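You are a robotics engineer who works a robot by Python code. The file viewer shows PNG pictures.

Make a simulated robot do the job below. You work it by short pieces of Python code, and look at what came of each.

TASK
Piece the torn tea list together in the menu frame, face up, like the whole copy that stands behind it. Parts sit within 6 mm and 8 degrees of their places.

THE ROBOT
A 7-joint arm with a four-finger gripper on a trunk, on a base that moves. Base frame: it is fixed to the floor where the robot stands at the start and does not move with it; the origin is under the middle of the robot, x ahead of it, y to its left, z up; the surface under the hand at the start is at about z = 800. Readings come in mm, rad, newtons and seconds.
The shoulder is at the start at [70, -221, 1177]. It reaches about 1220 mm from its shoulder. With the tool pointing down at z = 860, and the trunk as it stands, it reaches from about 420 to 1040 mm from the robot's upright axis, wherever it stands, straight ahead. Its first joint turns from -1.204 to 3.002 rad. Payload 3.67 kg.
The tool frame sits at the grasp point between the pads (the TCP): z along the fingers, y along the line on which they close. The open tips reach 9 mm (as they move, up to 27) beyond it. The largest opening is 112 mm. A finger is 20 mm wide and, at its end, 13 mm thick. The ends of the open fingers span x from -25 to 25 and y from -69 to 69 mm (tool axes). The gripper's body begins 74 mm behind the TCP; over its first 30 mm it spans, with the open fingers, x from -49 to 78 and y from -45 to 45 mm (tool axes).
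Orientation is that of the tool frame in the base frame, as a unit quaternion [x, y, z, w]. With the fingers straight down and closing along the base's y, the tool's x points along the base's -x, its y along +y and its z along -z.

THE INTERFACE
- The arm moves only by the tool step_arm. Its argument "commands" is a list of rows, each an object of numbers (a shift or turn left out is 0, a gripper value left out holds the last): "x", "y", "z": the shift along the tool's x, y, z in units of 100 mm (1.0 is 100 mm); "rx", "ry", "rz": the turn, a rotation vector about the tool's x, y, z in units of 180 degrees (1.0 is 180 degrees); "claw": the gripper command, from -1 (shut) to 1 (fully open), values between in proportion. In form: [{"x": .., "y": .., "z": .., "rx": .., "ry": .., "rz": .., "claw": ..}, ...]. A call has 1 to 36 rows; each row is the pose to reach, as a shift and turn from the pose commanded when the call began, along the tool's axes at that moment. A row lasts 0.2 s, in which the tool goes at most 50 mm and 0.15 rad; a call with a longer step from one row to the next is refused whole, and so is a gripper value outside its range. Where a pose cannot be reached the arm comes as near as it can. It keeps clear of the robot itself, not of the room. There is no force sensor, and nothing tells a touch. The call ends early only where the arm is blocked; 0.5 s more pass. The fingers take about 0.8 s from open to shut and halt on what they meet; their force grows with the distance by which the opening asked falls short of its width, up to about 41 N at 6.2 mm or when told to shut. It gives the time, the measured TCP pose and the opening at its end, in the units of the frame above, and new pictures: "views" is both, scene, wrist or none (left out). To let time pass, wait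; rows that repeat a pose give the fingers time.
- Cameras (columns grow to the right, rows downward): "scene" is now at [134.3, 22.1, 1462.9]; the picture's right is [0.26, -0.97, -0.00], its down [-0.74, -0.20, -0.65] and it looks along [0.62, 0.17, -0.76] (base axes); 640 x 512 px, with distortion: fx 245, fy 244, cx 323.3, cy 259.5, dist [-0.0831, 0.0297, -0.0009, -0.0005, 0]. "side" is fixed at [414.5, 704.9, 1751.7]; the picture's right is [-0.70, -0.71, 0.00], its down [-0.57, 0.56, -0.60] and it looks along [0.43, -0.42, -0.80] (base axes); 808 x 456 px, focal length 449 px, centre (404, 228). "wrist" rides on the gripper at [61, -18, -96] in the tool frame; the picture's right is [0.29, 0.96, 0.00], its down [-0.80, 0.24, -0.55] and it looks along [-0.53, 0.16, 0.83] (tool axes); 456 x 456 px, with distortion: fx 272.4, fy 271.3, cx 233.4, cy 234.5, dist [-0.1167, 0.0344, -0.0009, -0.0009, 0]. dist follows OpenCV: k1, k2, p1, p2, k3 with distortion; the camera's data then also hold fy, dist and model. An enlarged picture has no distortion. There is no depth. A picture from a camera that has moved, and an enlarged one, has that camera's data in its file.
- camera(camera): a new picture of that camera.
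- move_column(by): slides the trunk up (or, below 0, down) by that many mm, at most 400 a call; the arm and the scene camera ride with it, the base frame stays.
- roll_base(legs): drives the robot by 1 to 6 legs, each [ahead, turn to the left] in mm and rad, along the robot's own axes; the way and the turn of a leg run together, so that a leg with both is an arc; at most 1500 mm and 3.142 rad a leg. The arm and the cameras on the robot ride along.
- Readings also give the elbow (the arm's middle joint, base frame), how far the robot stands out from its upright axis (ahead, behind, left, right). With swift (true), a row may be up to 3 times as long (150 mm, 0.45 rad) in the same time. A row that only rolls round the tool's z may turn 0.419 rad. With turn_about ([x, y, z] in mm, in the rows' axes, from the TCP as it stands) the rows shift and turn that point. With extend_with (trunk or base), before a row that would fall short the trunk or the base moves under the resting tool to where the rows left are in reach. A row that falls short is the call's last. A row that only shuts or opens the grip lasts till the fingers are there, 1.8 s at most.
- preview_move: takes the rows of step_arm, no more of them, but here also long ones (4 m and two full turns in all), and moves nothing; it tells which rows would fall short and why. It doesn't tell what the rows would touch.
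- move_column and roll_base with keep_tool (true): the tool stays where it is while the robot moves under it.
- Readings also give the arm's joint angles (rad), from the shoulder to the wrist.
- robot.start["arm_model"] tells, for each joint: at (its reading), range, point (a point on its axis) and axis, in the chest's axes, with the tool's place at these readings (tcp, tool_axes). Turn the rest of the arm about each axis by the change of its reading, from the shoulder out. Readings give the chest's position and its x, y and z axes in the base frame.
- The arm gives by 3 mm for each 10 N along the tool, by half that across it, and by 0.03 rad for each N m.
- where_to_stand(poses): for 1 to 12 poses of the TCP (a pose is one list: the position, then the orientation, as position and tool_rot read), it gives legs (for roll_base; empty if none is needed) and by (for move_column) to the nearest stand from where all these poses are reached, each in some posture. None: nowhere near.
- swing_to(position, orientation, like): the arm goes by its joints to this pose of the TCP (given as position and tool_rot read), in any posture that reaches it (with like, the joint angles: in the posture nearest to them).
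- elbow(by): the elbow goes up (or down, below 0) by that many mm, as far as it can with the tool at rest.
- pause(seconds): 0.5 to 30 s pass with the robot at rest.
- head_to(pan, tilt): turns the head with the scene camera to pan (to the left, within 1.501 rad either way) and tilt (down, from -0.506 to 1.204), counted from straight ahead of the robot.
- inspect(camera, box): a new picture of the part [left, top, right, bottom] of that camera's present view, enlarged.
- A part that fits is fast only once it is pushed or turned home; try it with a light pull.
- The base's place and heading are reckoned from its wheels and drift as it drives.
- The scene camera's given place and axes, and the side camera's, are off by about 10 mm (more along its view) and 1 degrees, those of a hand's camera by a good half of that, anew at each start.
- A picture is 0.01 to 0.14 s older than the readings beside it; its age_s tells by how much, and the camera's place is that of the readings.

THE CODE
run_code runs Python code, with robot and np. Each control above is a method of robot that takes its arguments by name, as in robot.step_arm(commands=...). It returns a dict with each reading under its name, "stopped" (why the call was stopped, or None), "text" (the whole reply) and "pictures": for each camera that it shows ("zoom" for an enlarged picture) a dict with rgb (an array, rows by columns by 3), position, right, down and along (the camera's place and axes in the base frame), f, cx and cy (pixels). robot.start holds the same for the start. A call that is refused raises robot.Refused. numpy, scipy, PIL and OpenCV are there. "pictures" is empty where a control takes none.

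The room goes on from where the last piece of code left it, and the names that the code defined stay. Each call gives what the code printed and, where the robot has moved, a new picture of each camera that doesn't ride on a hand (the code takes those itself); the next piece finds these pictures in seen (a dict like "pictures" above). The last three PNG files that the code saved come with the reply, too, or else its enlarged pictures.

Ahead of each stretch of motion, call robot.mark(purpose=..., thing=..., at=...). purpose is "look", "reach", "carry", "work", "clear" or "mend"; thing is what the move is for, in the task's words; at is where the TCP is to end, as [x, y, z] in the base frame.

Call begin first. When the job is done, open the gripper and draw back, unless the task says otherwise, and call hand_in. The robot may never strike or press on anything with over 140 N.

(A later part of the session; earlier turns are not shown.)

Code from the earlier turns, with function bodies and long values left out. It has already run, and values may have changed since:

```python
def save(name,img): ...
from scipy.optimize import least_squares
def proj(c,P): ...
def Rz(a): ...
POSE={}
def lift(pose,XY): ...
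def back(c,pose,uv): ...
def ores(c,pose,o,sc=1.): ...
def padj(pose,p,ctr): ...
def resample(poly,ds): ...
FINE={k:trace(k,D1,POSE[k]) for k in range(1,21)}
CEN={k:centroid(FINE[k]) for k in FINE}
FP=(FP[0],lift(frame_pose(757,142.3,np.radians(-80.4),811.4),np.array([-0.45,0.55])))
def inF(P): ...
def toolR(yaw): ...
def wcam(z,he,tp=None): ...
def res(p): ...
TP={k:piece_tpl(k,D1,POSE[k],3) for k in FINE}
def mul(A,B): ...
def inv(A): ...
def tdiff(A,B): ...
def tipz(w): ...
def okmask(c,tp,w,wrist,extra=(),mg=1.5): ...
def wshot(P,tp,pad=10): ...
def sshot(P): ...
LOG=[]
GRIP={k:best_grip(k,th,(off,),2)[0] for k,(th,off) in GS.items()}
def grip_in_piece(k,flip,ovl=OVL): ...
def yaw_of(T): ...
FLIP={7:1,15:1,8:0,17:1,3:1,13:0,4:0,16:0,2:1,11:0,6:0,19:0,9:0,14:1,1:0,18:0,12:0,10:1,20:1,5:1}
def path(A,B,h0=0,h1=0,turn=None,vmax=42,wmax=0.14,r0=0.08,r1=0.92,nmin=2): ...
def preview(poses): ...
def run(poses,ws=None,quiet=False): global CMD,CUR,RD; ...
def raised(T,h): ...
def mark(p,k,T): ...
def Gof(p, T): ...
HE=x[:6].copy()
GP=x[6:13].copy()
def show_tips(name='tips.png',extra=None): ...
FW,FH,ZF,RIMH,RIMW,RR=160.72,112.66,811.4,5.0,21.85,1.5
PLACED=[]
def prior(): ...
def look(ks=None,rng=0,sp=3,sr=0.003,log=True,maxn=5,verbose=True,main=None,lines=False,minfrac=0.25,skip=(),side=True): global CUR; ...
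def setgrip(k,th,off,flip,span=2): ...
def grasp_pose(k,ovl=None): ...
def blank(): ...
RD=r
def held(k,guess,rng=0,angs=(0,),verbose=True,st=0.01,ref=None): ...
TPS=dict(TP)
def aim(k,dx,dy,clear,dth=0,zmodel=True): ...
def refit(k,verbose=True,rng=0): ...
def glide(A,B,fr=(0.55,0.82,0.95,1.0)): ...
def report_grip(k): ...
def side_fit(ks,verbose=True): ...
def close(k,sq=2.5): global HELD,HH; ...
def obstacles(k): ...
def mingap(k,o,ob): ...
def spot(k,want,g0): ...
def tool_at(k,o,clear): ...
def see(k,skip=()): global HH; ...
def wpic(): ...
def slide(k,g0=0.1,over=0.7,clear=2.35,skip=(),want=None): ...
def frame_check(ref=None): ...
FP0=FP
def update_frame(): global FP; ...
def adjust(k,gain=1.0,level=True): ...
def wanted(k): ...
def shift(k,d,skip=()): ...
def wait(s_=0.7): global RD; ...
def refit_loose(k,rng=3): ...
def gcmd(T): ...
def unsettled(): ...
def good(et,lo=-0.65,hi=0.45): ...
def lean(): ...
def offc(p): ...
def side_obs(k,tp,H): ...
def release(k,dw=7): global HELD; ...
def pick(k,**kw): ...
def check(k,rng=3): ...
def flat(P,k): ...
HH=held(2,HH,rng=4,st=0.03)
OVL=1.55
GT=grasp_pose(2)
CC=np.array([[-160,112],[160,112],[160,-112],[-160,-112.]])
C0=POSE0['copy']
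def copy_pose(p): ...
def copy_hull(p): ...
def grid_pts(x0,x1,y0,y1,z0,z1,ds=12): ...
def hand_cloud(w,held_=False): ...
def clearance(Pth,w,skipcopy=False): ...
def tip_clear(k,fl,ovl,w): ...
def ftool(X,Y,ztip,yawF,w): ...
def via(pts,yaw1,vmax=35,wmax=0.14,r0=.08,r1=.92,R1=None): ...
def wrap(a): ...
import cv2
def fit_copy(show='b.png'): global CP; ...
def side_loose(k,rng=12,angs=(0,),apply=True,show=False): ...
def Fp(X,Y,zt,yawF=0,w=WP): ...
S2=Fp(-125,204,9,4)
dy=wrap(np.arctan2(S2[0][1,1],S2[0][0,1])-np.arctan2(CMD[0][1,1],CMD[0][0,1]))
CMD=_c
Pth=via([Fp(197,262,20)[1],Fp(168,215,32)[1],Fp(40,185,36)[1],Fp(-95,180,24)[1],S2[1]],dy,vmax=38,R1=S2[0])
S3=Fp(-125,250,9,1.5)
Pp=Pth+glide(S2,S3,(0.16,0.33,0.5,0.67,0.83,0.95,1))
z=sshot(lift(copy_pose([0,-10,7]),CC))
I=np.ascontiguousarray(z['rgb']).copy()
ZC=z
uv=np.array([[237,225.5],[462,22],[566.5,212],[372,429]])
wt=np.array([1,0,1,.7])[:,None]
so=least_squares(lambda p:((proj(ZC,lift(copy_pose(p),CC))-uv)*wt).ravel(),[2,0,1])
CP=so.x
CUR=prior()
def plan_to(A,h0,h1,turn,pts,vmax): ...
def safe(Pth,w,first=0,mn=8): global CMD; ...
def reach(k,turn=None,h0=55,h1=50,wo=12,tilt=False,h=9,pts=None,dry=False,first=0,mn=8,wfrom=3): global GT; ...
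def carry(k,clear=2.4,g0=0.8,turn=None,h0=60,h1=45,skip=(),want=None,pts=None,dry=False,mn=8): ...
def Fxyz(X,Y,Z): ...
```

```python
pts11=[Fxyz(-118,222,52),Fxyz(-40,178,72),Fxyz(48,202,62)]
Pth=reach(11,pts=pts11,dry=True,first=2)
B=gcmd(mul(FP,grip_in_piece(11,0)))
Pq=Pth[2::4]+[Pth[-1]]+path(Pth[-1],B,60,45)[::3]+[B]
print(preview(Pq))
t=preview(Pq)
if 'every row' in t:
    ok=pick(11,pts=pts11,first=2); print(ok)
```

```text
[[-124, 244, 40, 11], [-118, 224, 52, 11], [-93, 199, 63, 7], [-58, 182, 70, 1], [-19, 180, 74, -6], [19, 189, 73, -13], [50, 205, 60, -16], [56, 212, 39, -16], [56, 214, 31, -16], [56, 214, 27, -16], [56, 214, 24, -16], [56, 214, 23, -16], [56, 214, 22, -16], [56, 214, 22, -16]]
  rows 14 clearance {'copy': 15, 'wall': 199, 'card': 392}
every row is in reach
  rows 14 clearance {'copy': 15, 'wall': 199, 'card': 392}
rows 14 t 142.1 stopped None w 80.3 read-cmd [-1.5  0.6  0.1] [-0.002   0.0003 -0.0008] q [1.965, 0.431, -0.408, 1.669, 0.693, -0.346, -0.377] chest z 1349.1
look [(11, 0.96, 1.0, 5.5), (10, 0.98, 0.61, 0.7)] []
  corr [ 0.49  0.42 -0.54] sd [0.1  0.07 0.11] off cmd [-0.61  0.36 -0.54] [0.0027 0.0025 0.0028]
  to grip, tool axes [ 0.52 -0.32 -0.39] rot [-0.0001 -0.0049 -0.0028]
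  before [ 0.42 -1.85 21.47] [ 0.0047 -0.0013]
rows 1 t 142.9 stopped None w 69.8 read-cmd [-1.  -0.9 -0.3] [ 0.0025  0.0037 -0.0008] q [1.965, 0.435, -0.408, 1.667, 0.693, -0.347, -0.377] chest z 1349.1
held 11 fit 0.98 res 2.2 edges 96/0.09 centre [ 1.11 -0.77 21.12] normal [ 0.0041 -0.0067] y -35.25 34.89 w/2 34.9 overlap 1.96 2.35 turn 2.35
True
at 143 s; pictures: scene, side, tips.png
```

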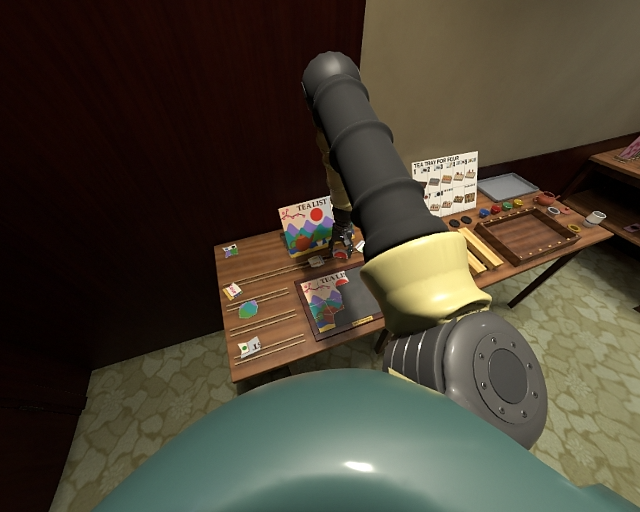

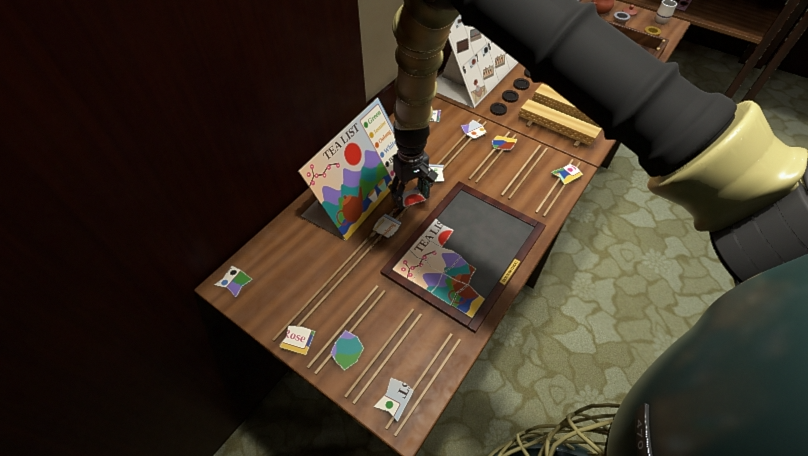

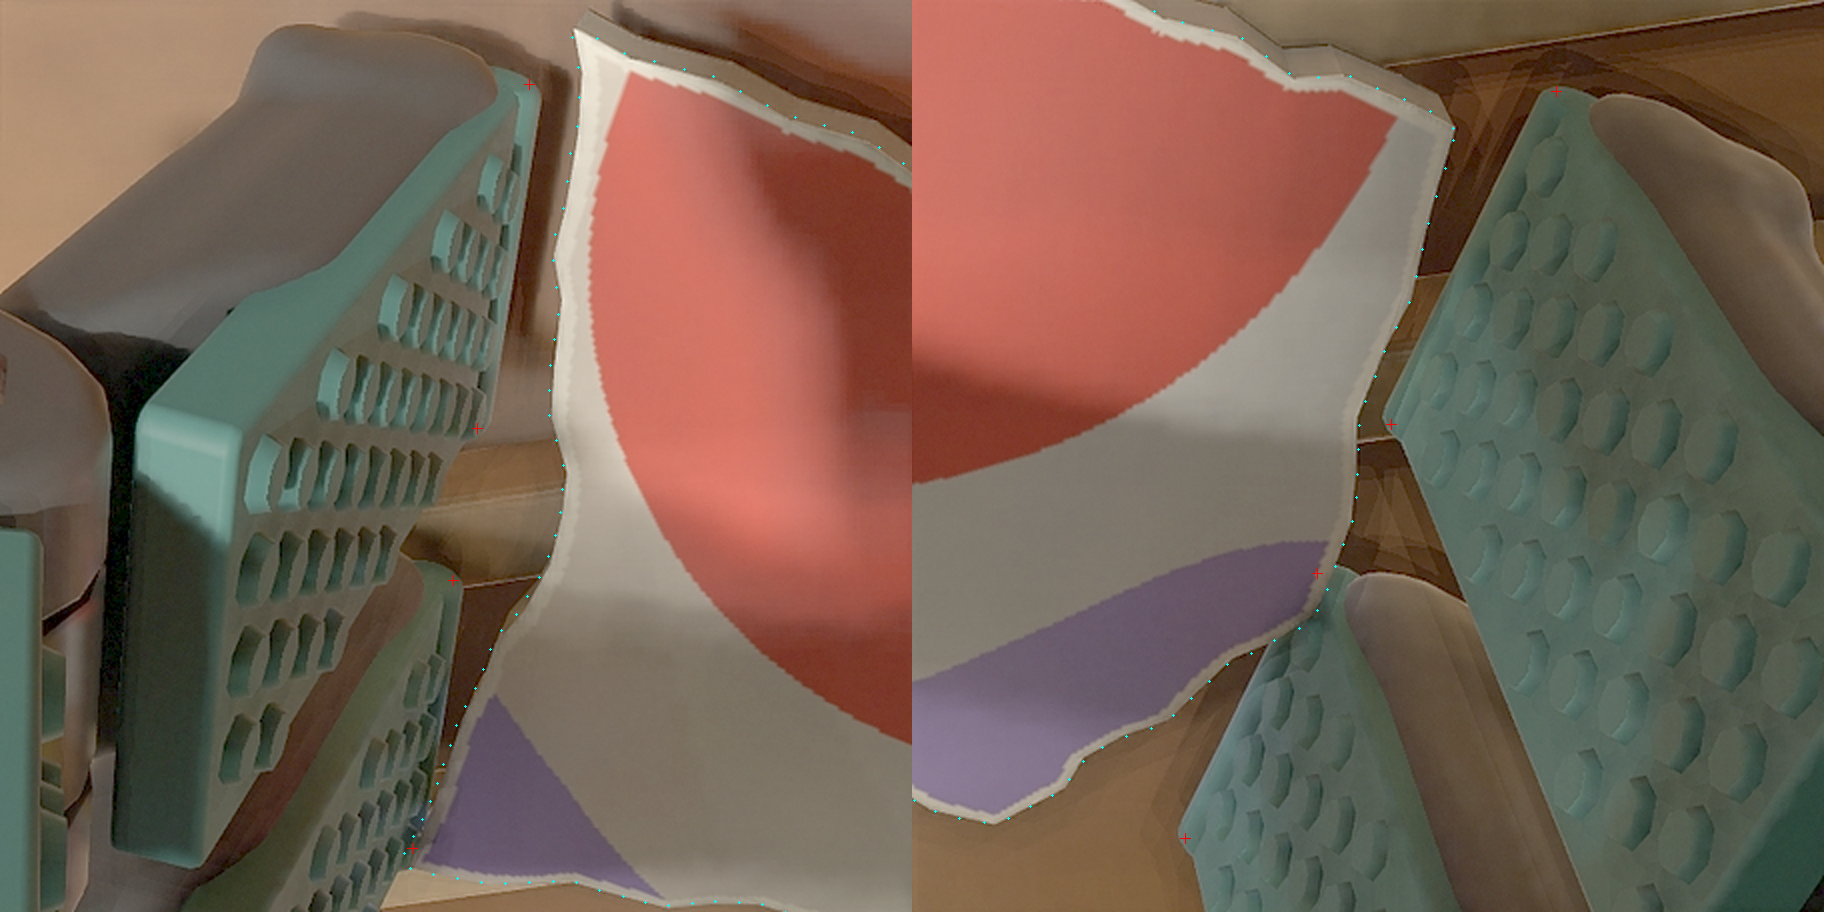

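```python
update_frame(); side_fit(PLACED)
o=carry(11,g0=0.7)
```

```text
frame shift [-0.57  0.21] turn 0.013 edges 6
  side 7 [-1.44  0.89  0.06] -> [-1.46  0.89  0.05] res 2.0 fit 0.98
  side 15 [-0.27  1.62  0.81] -> [-0.26  1.62  0.84] res 4.0 fit 1.0
  side 8 [-0.81  2.58  0.25] -> [-0.8   2.57  0.27] res 4.7 fit 1.0
  side 17 [0.61 0.96 0.09] -> [0.62 0.95 0.11] res 1.2 fit 0.99
  side 3 [-0.49  1.01 -0.09] -> [-0.49  1.01 -0.09] res 1.4 fit 0.98
  side 13 [-1.11  1.86  0.31] -> [-1.12  1.88  0.32] res 3.6 fit 0.99
  side 4 [-1.6   1.22  0.18] -> [-1.6   1.19  0.18] res 3.0 fit 1.0
  side 2 [-0.62  0.09  0.15] -> [-0.51  0.21  0.14] res 1.7 fit 0.99
  target [-0.05  0.28 -0.  ] gap 0.7
  rows 27 clearance {'copy': 18, 'wall': 199, 'card': 392}
rows 27 t 148.6 stopped None w 69.8 read-cmd [-0.6  0.9 -0.1] [0.0056 0.003  0.0008] q [2.002, 0.3, -0.449, 2.128, 1.97, -0.316, 0.911] chest z 1346.8
held 11 fit 0.96 res 1.3 edges 89/0.07 centre [ 1.03 -0.67 21.29] normal [ 0.0056 -0.0005] y -35.13 34.99 w/2 34.9 overlap 2.03 1.96 turn -0.06
  rejected 13 0.01 0.7
  side not usable None
look [(2, 0.9, 0.98, 6.4)] [('Rin', 3, 0.07), ('Rout', 3, -0.06), ('Tin', 8, 0.42), ('Tout', 4, -0.18), ('Bin', 10, 0.03)]
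  corr [-1.14  1.58  0.11] sd [0.07 0.08 0.14] off cmd [-1.75  1.37  0.11] [ 0.0049 -0.0039 -0.0007]
  piece off [-1.26 -0.05  4.57  0.02] gaps {3: 2.61, 13: -0.58, 4: 1.86, 2: 0.79} tips above faces 2.46 2.87 bottom 0.48 0.69
held 11 fit 0.96 res 1.1 edges 90/0.07 centre [ 1.04 -0.65 21.29] normal [0.0053 0.0009] y -35.12 35.01 w/2 34.9 overlap 2.07 1.91 turn 0.02
  rejected 13 0.46 0.68
  side not usable None
look [(2, 0.91, 0.98, 6.3)] [('Rin', 3, 0.06), ('Rout', 2, -0.05), ('Tin', 8, 0.38), ('Tout', 2, -0.21), ('Bin', 10, 0.03)]
  corr [ 0.13 -0.04  0.21] sd [0.07 0.08 0.14] off cmd [-1.62  1.33  0.21] [ 0.005  -0.0038 -0.0012]
  piece off [-1.18  0.08  4.67 -0.03] gaps {3: 2.52, 13: -0.43, 4: 1.9, 2: 0.71} tips above faces 2.55 2.96 bottom 0.53 0.83
at 149 s; pictures: scene, side, 819_zoom.png, 820_zoom.png, 821_zoom.png
```

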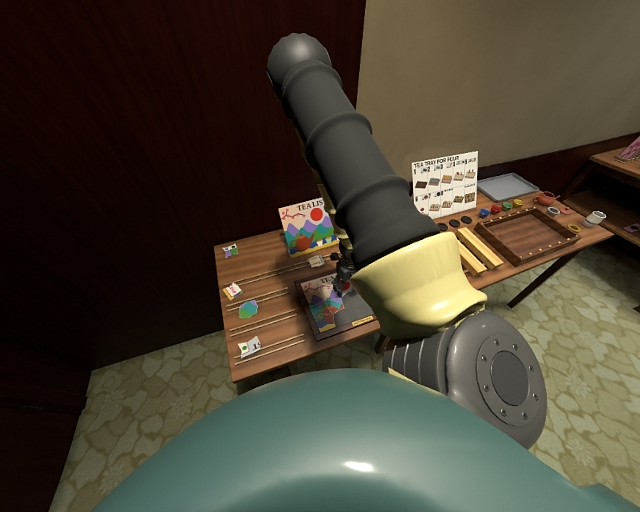

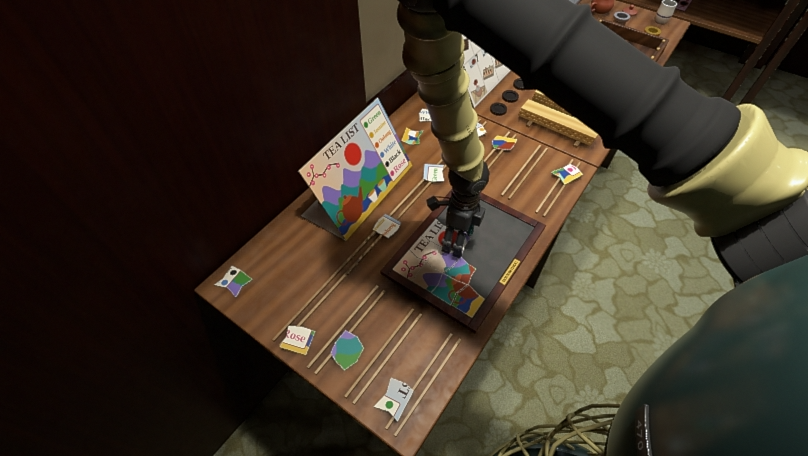

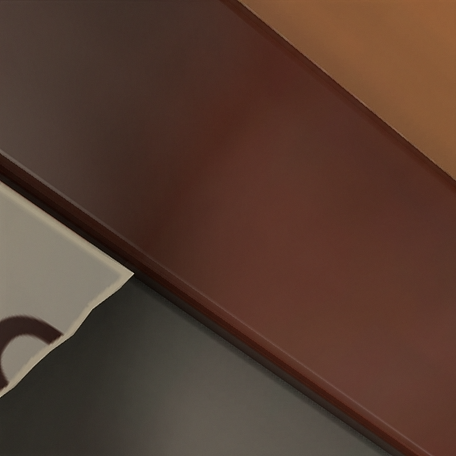

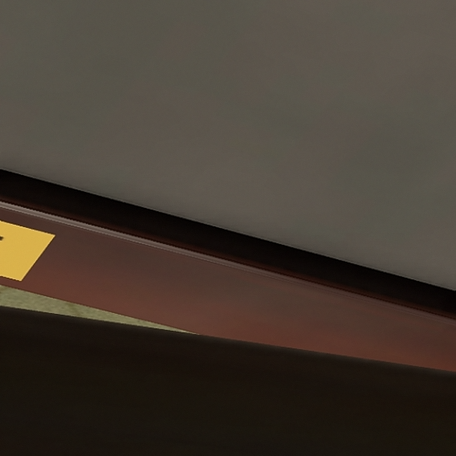

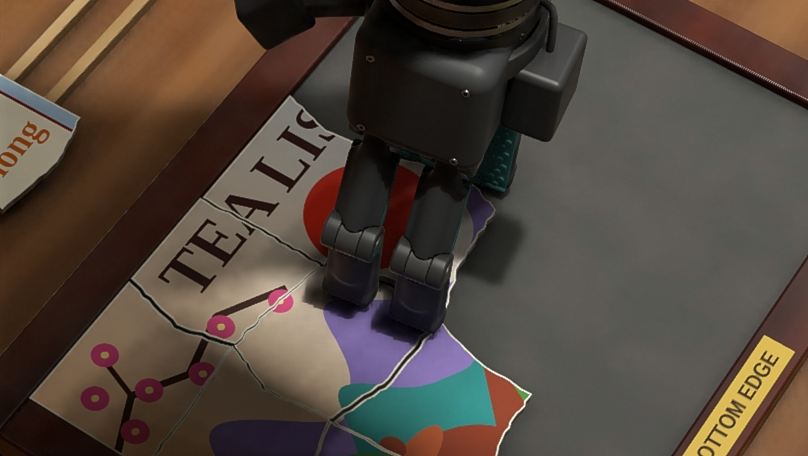

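```python
shift(11,[0.8,0.2,-0.2]); wpic()
```

```text
rows 3 t 150.3 stopped None w 69.8 read-cmd [-0.3  0.6  1.4] [0.0056 0.003  0.0008] q [2.004, 0.304, -0.449, 2.126, 1.967, -0.314, 0.913] chest z 1346.8
held 11 fit 0.96 res 1.1 edges 89/0.07 centre [ 1.04 -0.65 21.29] normal [0.0053 0.0011] y -35.12 35.01 w/2 34.9 overlap 2.08 1.9 turn 0.01
  rejected 13 0.45 0.71
  side not usable None
look [(2, 0.9, 0.98, 9.2)] [('Rin', 3, 0.08), ('Rout', 3, -0.06), ('Tin', 9, 0.34), ('Tout', 4, -0.16), ('Bin', 10, 0.04)]
  corr [0.34 0.18 0.72] sd [0.09 0.09 0.17] off cmd [-1.29  1.52  0.72] [ 0.0063 -0.0051 -0.0021]
  piece off [-0.53  0.66  4.98 -0.09] gaps {3: 2.48, 13: 0.43, 4: 2.6, 2: 0.31} tips above faces 2.79 3.34 bottom 0.81 1.15
at 150 s; pictures: scene, side, w.png
```

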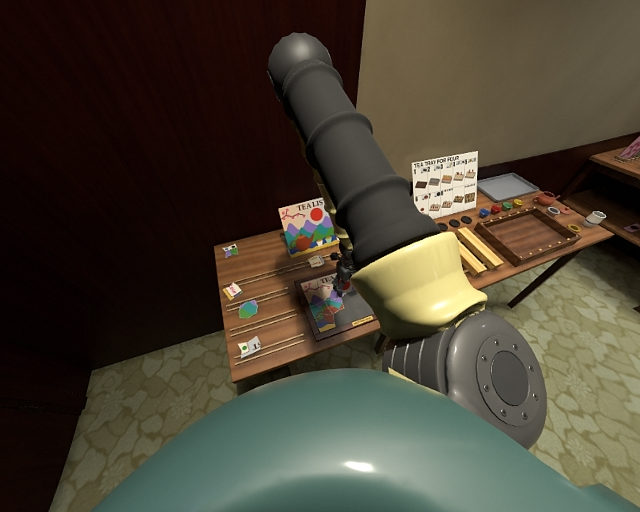

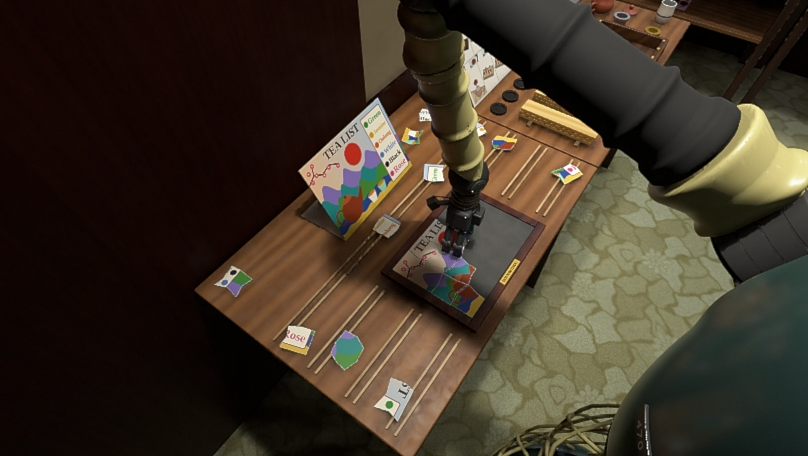

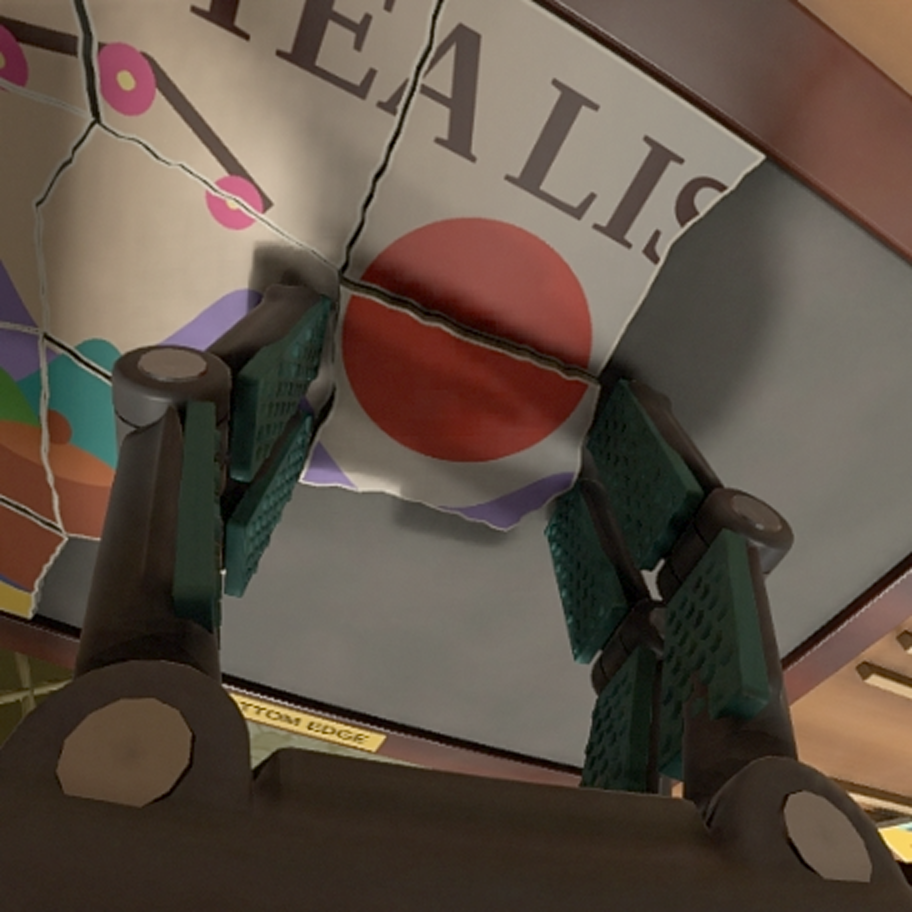

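```python
release(11); P=check(11); print(flat(P,11))
```

```text
rows 1 t 150.9 stopped None w 76.4 read-cmd [-1.8  0.7  0. ] [0.0056 0.003  0.0008] q [2.002, 0.304, -0.45, 2.128, 1.969, -0.316, 0.911] chest z 1346.8
placed 11 fit 0.98 side None off [-1.73  0.19  0.86 -0.09] face z 0.64 1.12 gaps {3: 2.17, 13: -0.85, 4: 1.33, 2: 0.41}
True
at 151 s; pictures: scene, side, w.png
```

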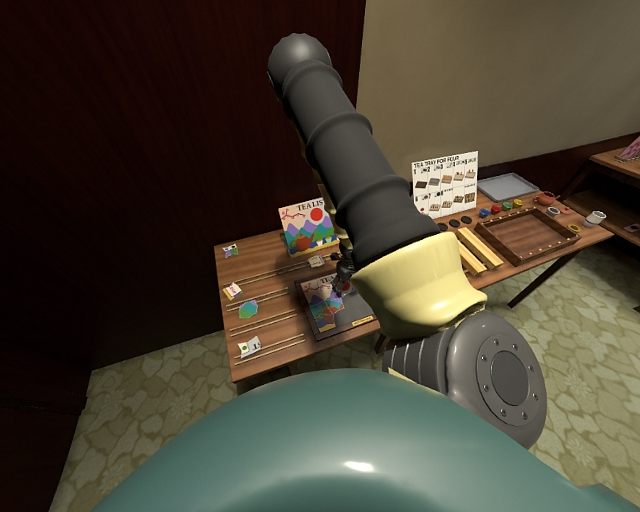

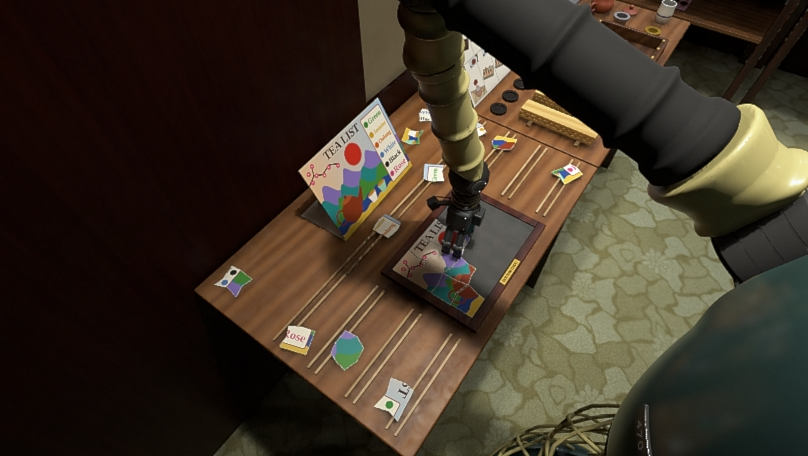

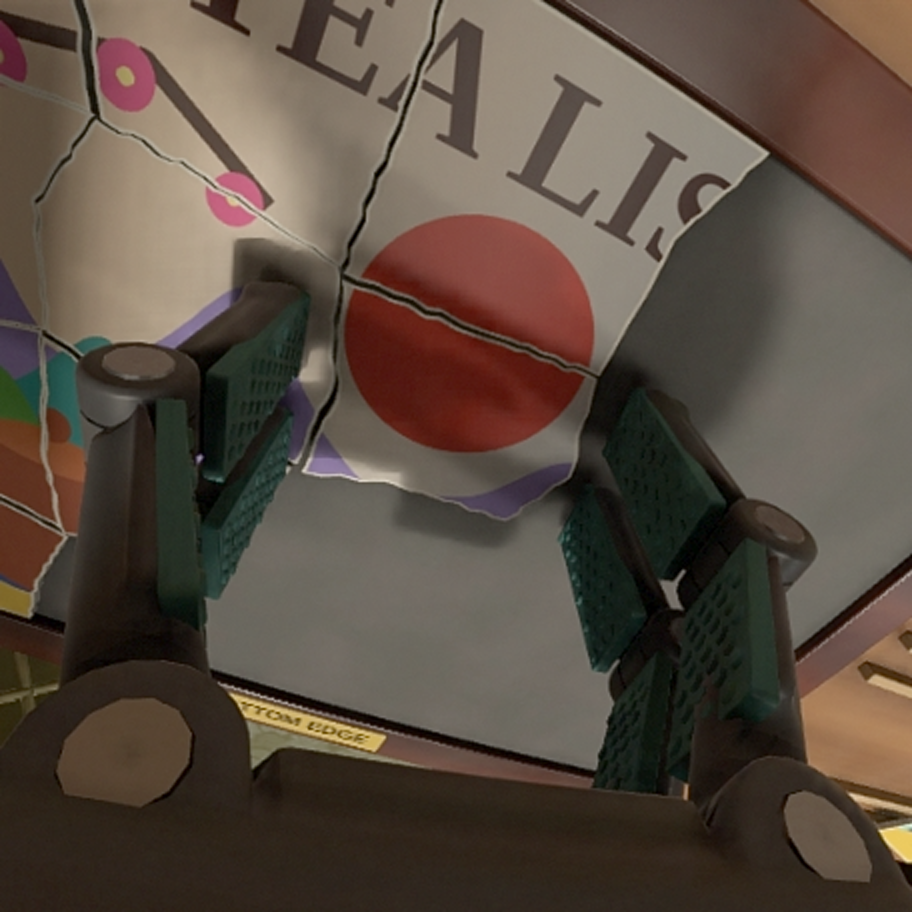

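```python
look(rng=3,lines=True,log=False)
for off in (4,6,8,10):
    setgrip(6,161,off,0); print('   tip clear',tip_clear(6,0,OVL,GRIP[6]['w']+12),tip_clear(6,0,OVL,GRIP[6]['w']))
setgrip(6,161,7,0)
G=grasp_pose(6); print(G[0].round(3), inF(G[1][None]))
def draw_grip(k,fl=None,name='a.png',s=6):
    fl=FLIP[k] if fl is None else fl
    I=np.full((760,760,3),255,np.uint8); c=CEN[k]; f=lambda P:np.c_[380+(P[:,0]-c[0])*s,380-(P[:,1]-c[1])*s].round().astype(np.int32)
    for q in FINE:
        cv2.polylines(I,[f(FINE[q])],True,(0,0,0) if q==k else (0,150,0) if q in PLACED else (200,200,200),2 if q==k else 1)
    cv2.polylines(I,[f(np.array([[-FW,-FH],[FW,-FH],[FW,FH],[-FW,FH]]))],True,(120,40,40),1)
    T=grip_in_piece(k,fl); w=GRIP[k]['w']
    for sx in(-1,1):
        for sy in(-1,1):
            R_=np.array([[5*sx,sy*w/2,0],[25*sx,sy*w/2,0],[25*sx,sy*(w/2+13),0],[5*sx,sy*(w/2+13),0]])@T[0].T+T[1]
            cv2.polylines(I,[f(R_)],True,(255,0,0),1)
    cv2.circle(I,(380,380),4,(0,0,255),-1); cam=np.array([[61,-18,0]])@T[0].T+T[1]; cv2.circle(I,tuple(int(x) for x in f(cam)[0]),8,(255,0,255),2)
    if name: save(name,I)
    return I
draw_grip(6)
reach(6,tilt=True,dry=True);
```

```text
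rejected 13 0.65 0.54
look [(2, 0.92, 0.99, 16.2), (11, 0.98, 1.0, 8.8)] [('Rin', 2, -0.02), ('Tin', 8, 0.15), ('Tout', 2, -0.3), ('Bin', 10, -0.04)]
  corr [ 0.32 -0.07 -0.07] sd [0.05 0.08 0.1 ] off cmd [-2.05  2.33 -0.07] [ 0.0025 -0.0065 -0.0089]
6 th 161.0 off 4 w 67.1 stab 25 cover 15 [-15.  10.] [-19.  11.] yaw -13 -> -9 rim clearance 105.5 47.5
   tip clear 2.33 0.15
6 th 161.2 off 6 w 67.2 stab 25 cover 15 [-16.   8.] [-21.   9.] yaw -12 -> -9 rim clearance 105.3 49.6
   tip clear 2.65 0.46
6 th 161.2 off 8 w 67.4 stab 21 cover 15 [-14.   6.] [-23.   7.] yaw -12 -> -9 rim clearance 104.7 51.5
   tip clear 2.95 0.75
6 th 163.0 off 10 w 67.3 stab 9 cover 11 [-21.  -5.] [-14.   5.] yaw -11 -> -7 rim clearance 104.6 54.7
   tip clear 3.43 1.22
6 th 161.2 off 7 w 67.3 stab 24 cover 15 [-17.   7.] [-22.   8.] yaw -12 -> -9 rim clearance 105.0 50.5
[[-0.967  0.205  0.152]
 [ 0.211  0.977  0.023]
 [-0.144  0.054 -0.988]] [[-377.80686279   76.35734075   19.74897069]]
[[0, 28, 37, -161], [-20, 31, 50, -158], [-43, 34, 57, -151], [-63, 36, 61, -143], [-82, 39, 63, -135], [-101, 41, 65, -127], [-118, 43, 67, -119], [-136, 46, 68, -111], [-153, 48, 68, -103], [-170, 50, 69, -95], [-188, 52, 69, -87], [-205, 54, 68, -79], [-222, 56, 68, -71], [-239, 59, 67, -63], [-257, 61, 66, -55], [-275, 63, 64, -47], [-293, 65, 62, -39], [-312, 68, 59, -31], [-332, 70, 55, -23], [-355, 73, 48, -15], [-375, 76, 36, -12], [-378, 76, 29, -12], [-378, 77, 25, -12], [-378, 77, 22, -12], [-378, 78, 21, -12], [-378, 78, 20, -12], [-378, 78, 20, -12]]
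  rows 27 clearance {'copy': 147, 'wall': 352, 'card': 1000000000}
at 151 s; pictures: scene, side, a.png
```

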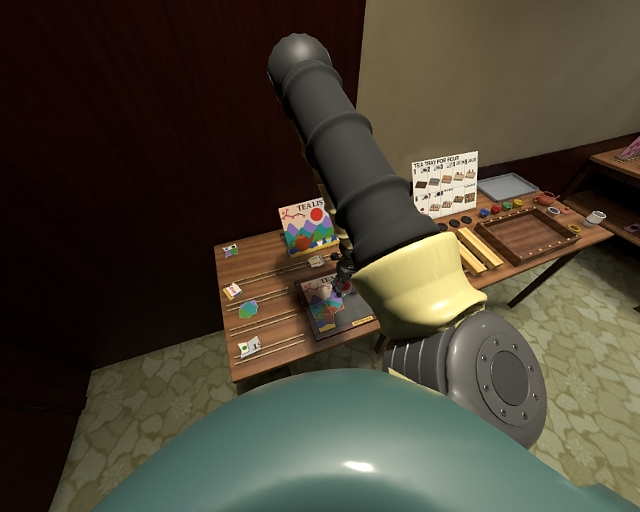

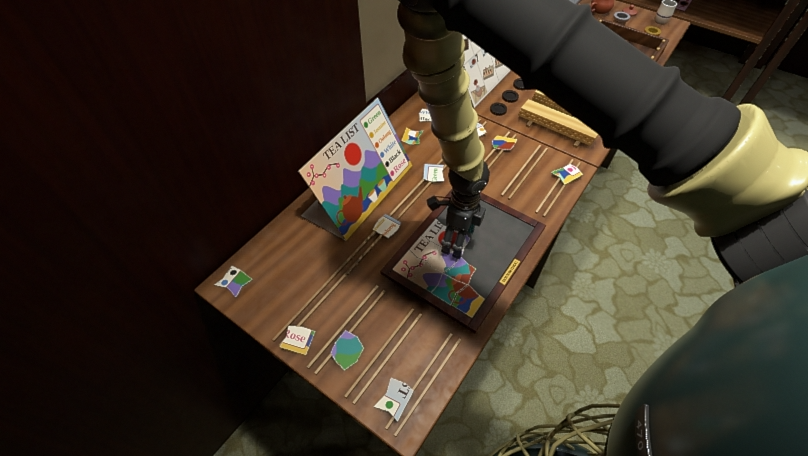

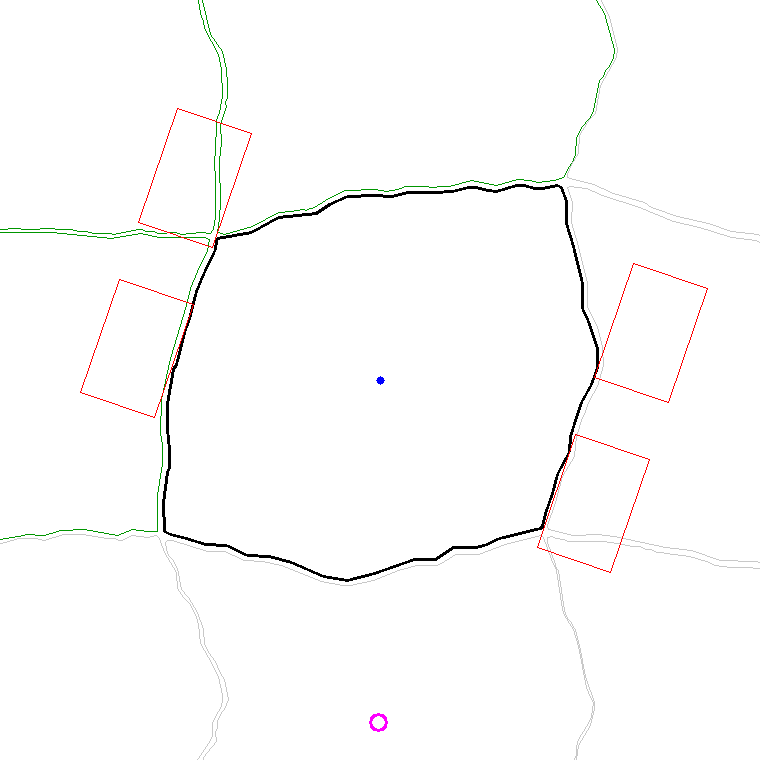

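```python
et=reach(6,tilt=True)
if not good(et):
    wait(0.8); LOG.pop(); look(main=6,rng=3,maxn=3,minfrac=.45); et=report_grip(6); print(lean())
o=[o for o in LOG[-1]['obs'] if o['k']==6][0]; c=wcam(o['z'],HE,CUR)
so=least_squares(lambda p:ores(c,padj(POSE[6],p,CEN[6]),o),np.zeros(6),x_scale=[1,1,1,.02,.02,.02]); H=mul(inv(CUR),padj(POSE[6],so.x,CEN[6]))
print('piece alone',so.x.round(3),'in hand',lift(H,CEN[6]).round(2),H[0][:2,2].round(4),'tipz',tipz(GRIP[6]['w']))
wpic()
```

```text
rows 27 clearance {'copy': 147, 'wall': 352, 'card': 1000000000}
rows 27 t 156.9 stopped None w 80.4 read-cmd [-0.6  1.   0.6] [ 0.0008  0.0013 -0.0003] q [1.991, -0.333, -0.119, 1.965, 2.203, -0.185, -1.164] chest z 1347.0
look [(6, 0.9, 1.0, 1.1)] []
  corr [-2.62 -1.69  0.48] sd [0.11 0.09 0.13] off cmd [-1.18  0.67  0.48] [-0.      0.0006 -0.0011]
  to grip, tool axes [ 0.01 -0.5   0.6 ] rot [ 0.0009 -0.0014  0.0011]
look [(6, 0.89, 1.0, 1.1)] []
  corr [ 0.13 -0.08  0.36] sd [0.11 0.09 0.13] off cmd [-1.05  0.6   0.36] [-0.0001  0.0006 -0.0013]
  to grip, tool axes [ 0.13 -0.45  0.47] rot [ 0.001  -0.0014  0.0013]
('lean', array([0.0003, 0.    ]), 'chest', [142.8, 338.7, 1347.0])
piece alone [ 0.02  -0.002 -0.038  0.001 -0.001  0.   ] in hand [ 7.09 -0.4  22.63] [ 0.0021 -0.0024] tipz 23.66362242871036
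at 158 s; pictures: scene, side, w.png
```

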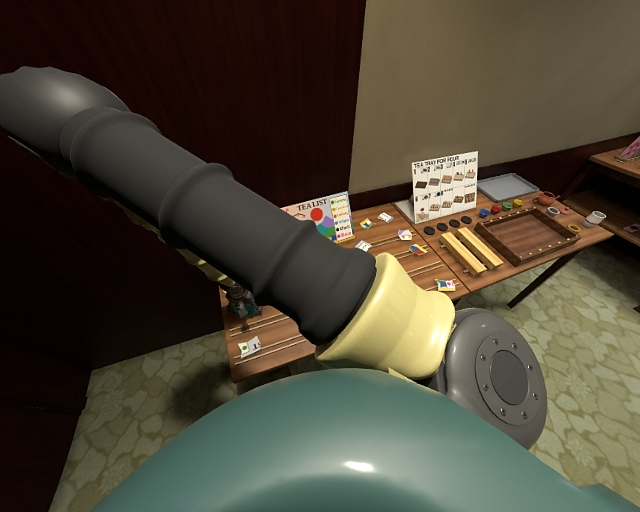

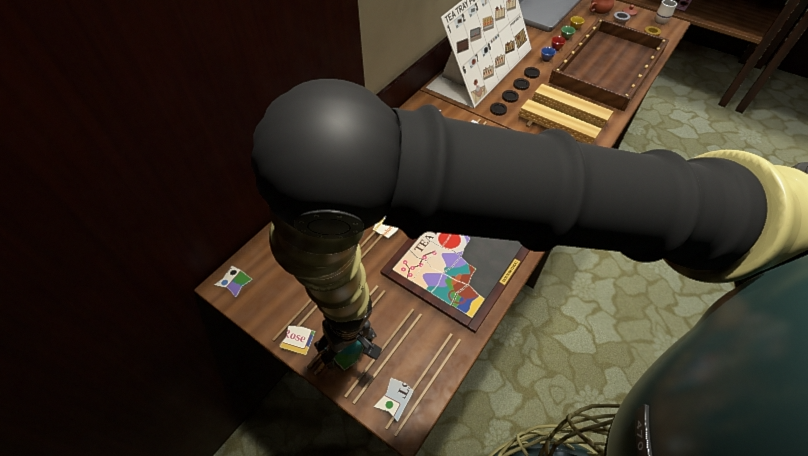

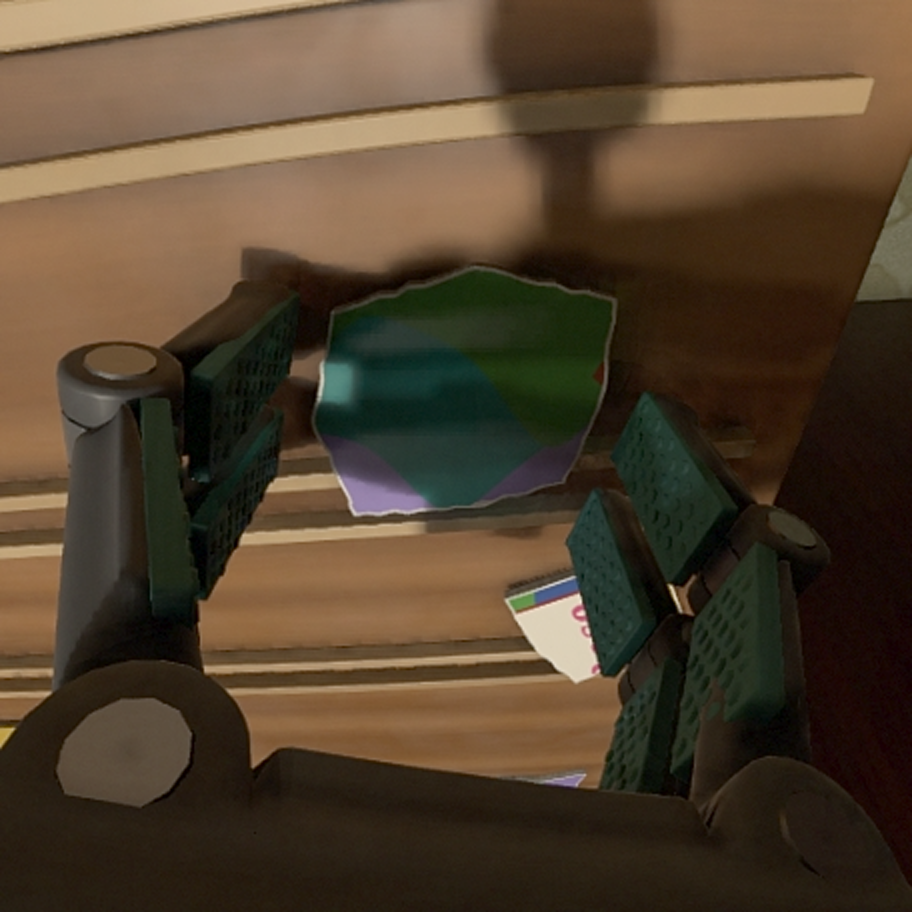

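```python
et=adjust(6,1.0)
if good(et,hi=0.35): close(6)
else: blank()
```

```text
rows 4 t 158.7 stopped None w 80.4 read-cmd [ 0.7 -0.4  1.2] [ 0.0008  0.0013 -0.0003] q [1.99, -0.335, -0.122, 1.965, 2.203, -0.187, -1.164] chest z 1347.0
look [(6, 0.9, 1.0, 1.1)] []
  corr [ 0.15 -0.8   0.52] sd [0.11 0.09 0.13] off cmd [-0.91 -0.2   0.52] [ 0.0001  0.0007 -0.001 ]
  to grip, tool axes [0.35 0.57 0.15] rot [ 0.0009 -0.0015  0.001 ]
  before [ 7.33  0.62 22.27] [ 0.0012 -0.0013]
rows 1 t 159.3 stopped None w 66.8 read-cmd [ 0.9 -0.4  0.9] [ 0.0008  0.0013 -0.0003] q [1.99, -0.333, -0.122, 1.965, 2.203, -0.187, -1.164] chest z 1347.0
held 6 fit 0.91 res 8.7 edges 104/0.23 centre [ 7.2   0.54 21.5 ] normal [-0.0321  0.0233] y -33.19 34.14 w/2 33.4 overlap 2.61 1.4 turn 0.44
at 159 s; pictures: scene, side, tips.png
```

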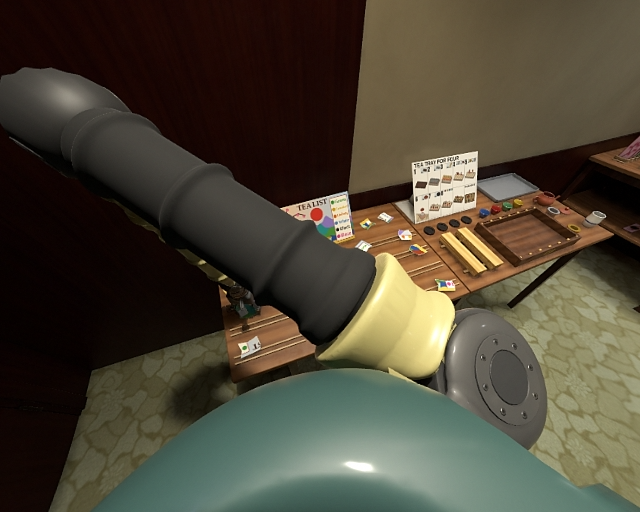

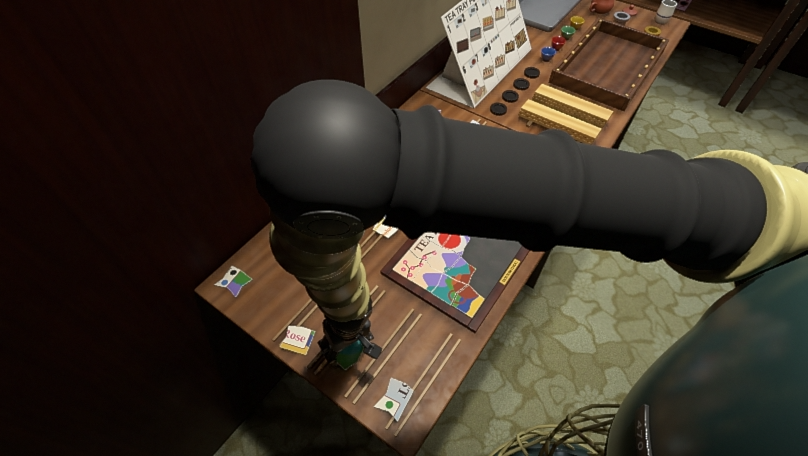

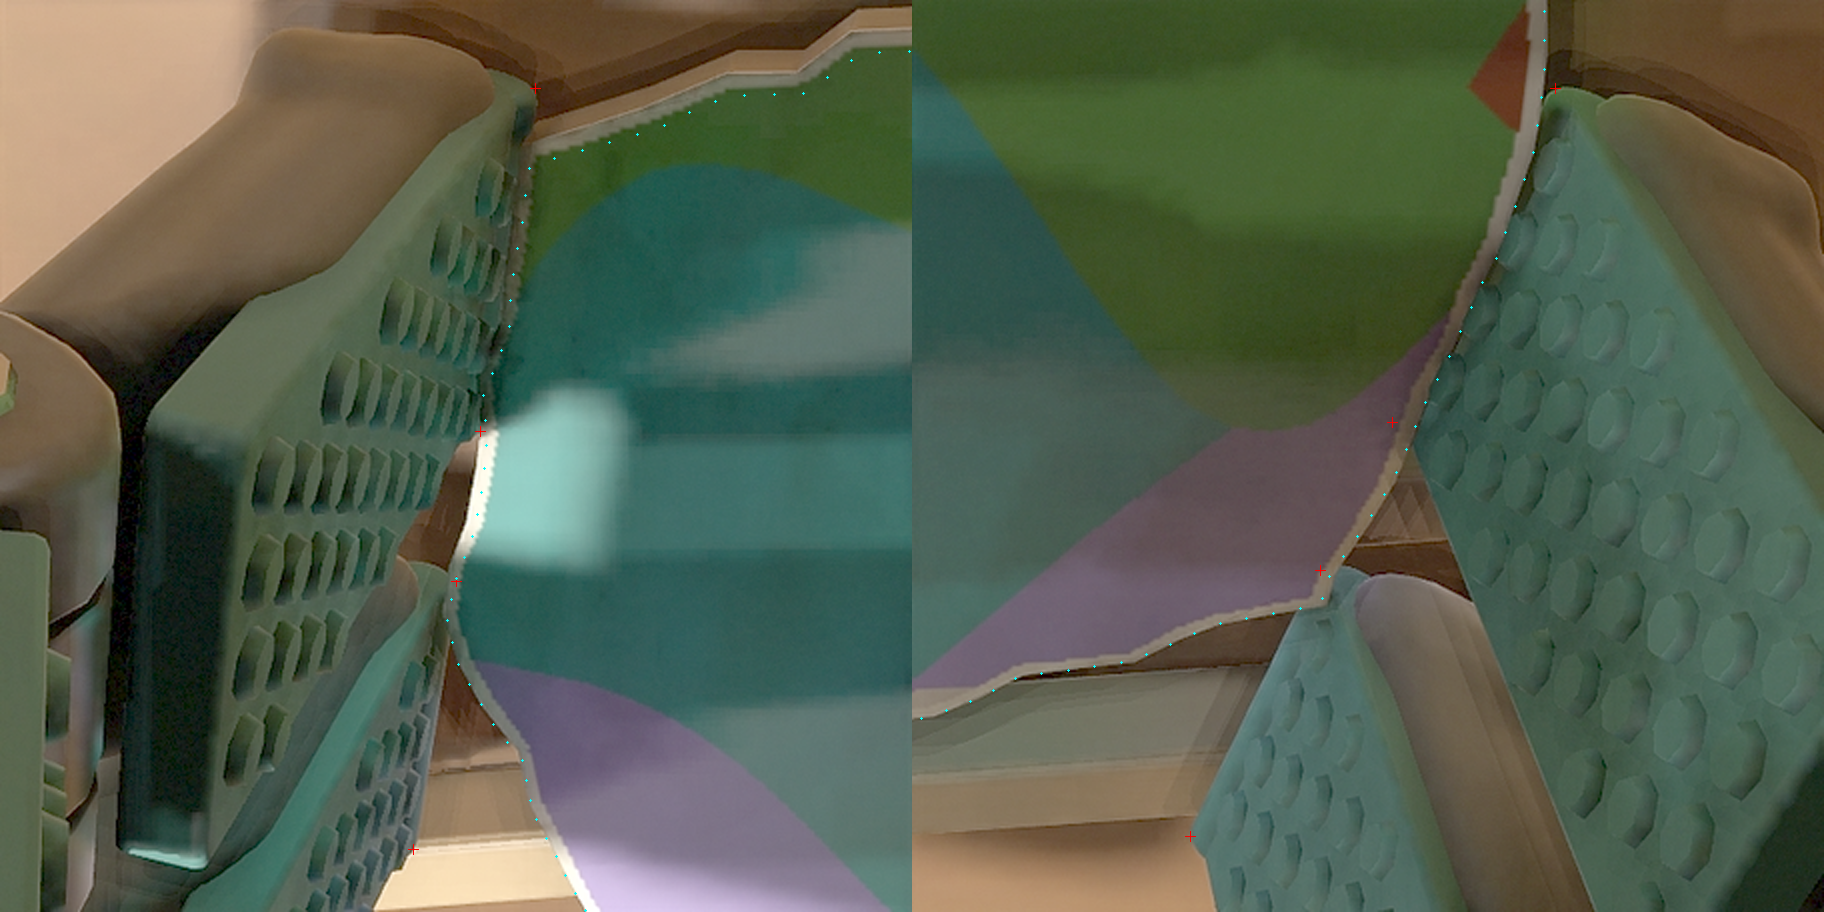

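```python
H0=mul(inv(CUR),POSE[6])
show_tips(extra=lift(H0,resample(FINE[6],1.5)))
save('a.png',np.hstack([TP[6].img,]) )
```

```text
at 159 s; pictures: tips.png, a.png
```

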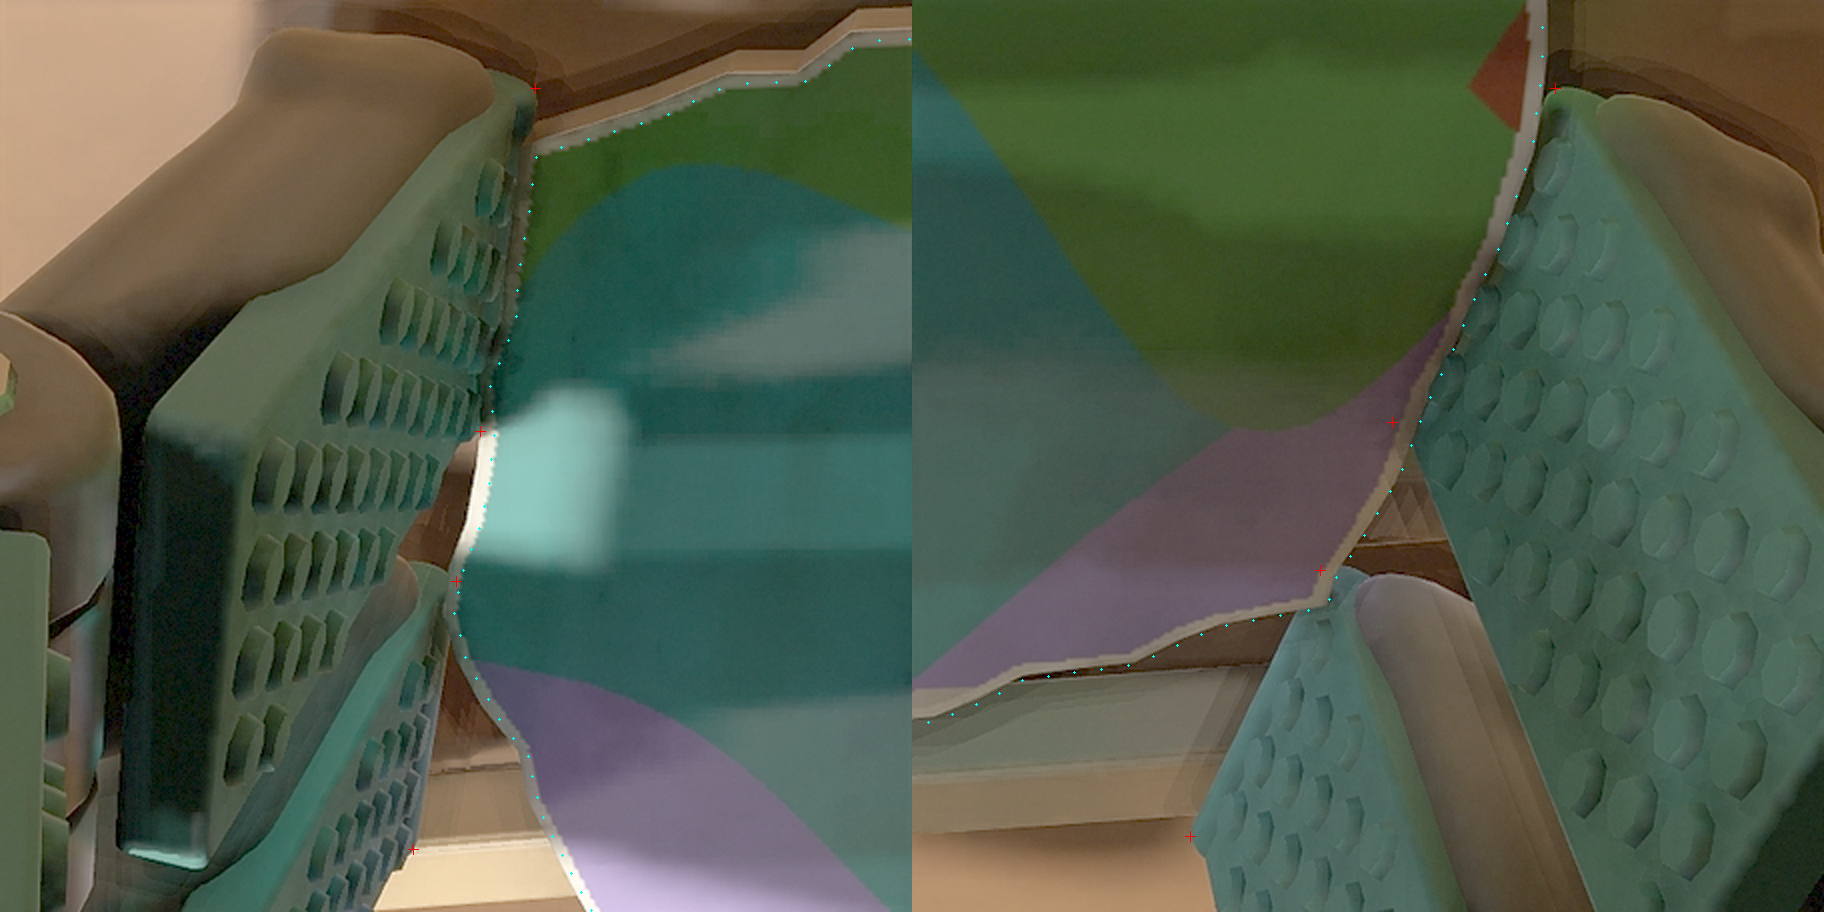

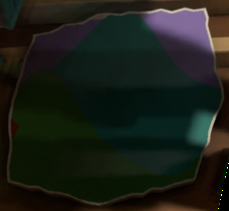

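```python
def rim_fit(k,H,tp=None,st=0.02,verbose=True,z=None,w=None):
    """pose from the inner edge of the white border (for pieces with a dark face)"""
    I_=(np.eye(3),np.zeros(3)); tp=tp or I_; w=RD['width']
    z=z or wshot(lift(H,FINE[k]),tp,10); c=wcam(z,HE,tp); ok=okmask(c,tp,w,True,())
    src=c['rgb'].astype(np.float32); lb=np.log(src[...,0]*.6+src[...,2]*.4+6)
    EP,EN=TPS[k].edges if hasattr(TPS[k],'edges') else TP[k].edges; bw=0.6; ref=H
    for it,rg in enumerate((1.6,1.0,0.6,0.5)):
        sv=np.arange(-rg,rg,0.05)-bw; tg=np.c_[-EN[:,1],EN[:,0]]
        XY=EP[:,None,None]+sv[None,:,None,None]*EN[:,None,None]+np.linspace(-.5,.5,4)[None,None,:,None]*tg[:,None,None]
        u=proj(c,lift(H,XY)).astype(np.float32).reshape(len(EP),-1,2)
        pr=cv2.remap(lb,u[...,0],u[...,1],cv2.INTER_LINEAR).reshape(len(EP),len(sv),4).mean(2); g=np.gradient(cv2.GaussianBlur(pr,(13,1),2),axis=1)
        i=g.argmax(1); m=(i>1)&(i<len(sv)-2)&(g.max(1)>0.02)
        uv=proj(c,lift(H,EP[m]+sv[i[m]][:,None]*EN[m])); H1=H
        f=lambda p:np.r_[(((back(c,padj(H1,p[:6],CEN[k]),uv)-EP[m])*EN[m]).sum(1)+p[6])/.15,(padj(H1,p[:6],CEN[k])[0][:,2]-ref[0][:,2])[:2]/st,(p[6]-.6)/.2]
        so=least_squares(f,np.r_[np.zeros(6),bw],x_scale=[1,1,1,.02,.02,.02,1],loss='soft_l1'); H=padj(H1,so.x[:6],CEN[k]); bw=so.x[6]
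    if verbose: print('rim fit',m.sum(),len(m),'rms',round(float(np.median(np.abs(so.fun[:-3]))*.15),3),'bw',round(bw,2),'centre',lift(H,CEN[k]).round(2),'normal',H[0][:2,2].round(4),'turn',np.degrees(tdiff(H,ref)[5]).round(2))
    return H
H1=rim_fit(6,H0); H2=rim_fit(6,HH)
TP[6]=TPS[6]; H3=held(6,H1)
show_tips(extra=lift(H1,resample(FINE[6],1.5)))
```

```text
rim fit 147 149 rms 0.051 bw 0.69 centre [ 7.81  0.06 21.61] normal [-0.0089 -0.0082] turn 0.0
rim fit 148 149 rms 0.051 bw 0.65 centre [ 7.74  0.09 21.75] normal [-0.0094 -0.0074] turn -0.43
held 6 fit 0.89 res 1.5 edges 107/0.07 centre [ 7.88  0.15 21.29] normal [-0.0147 -0.0002] y -33.51 33.86 w/2 33.4 overlap 2.47 2.43 turn 0.01
at 159 s; pictures: tips.png
```

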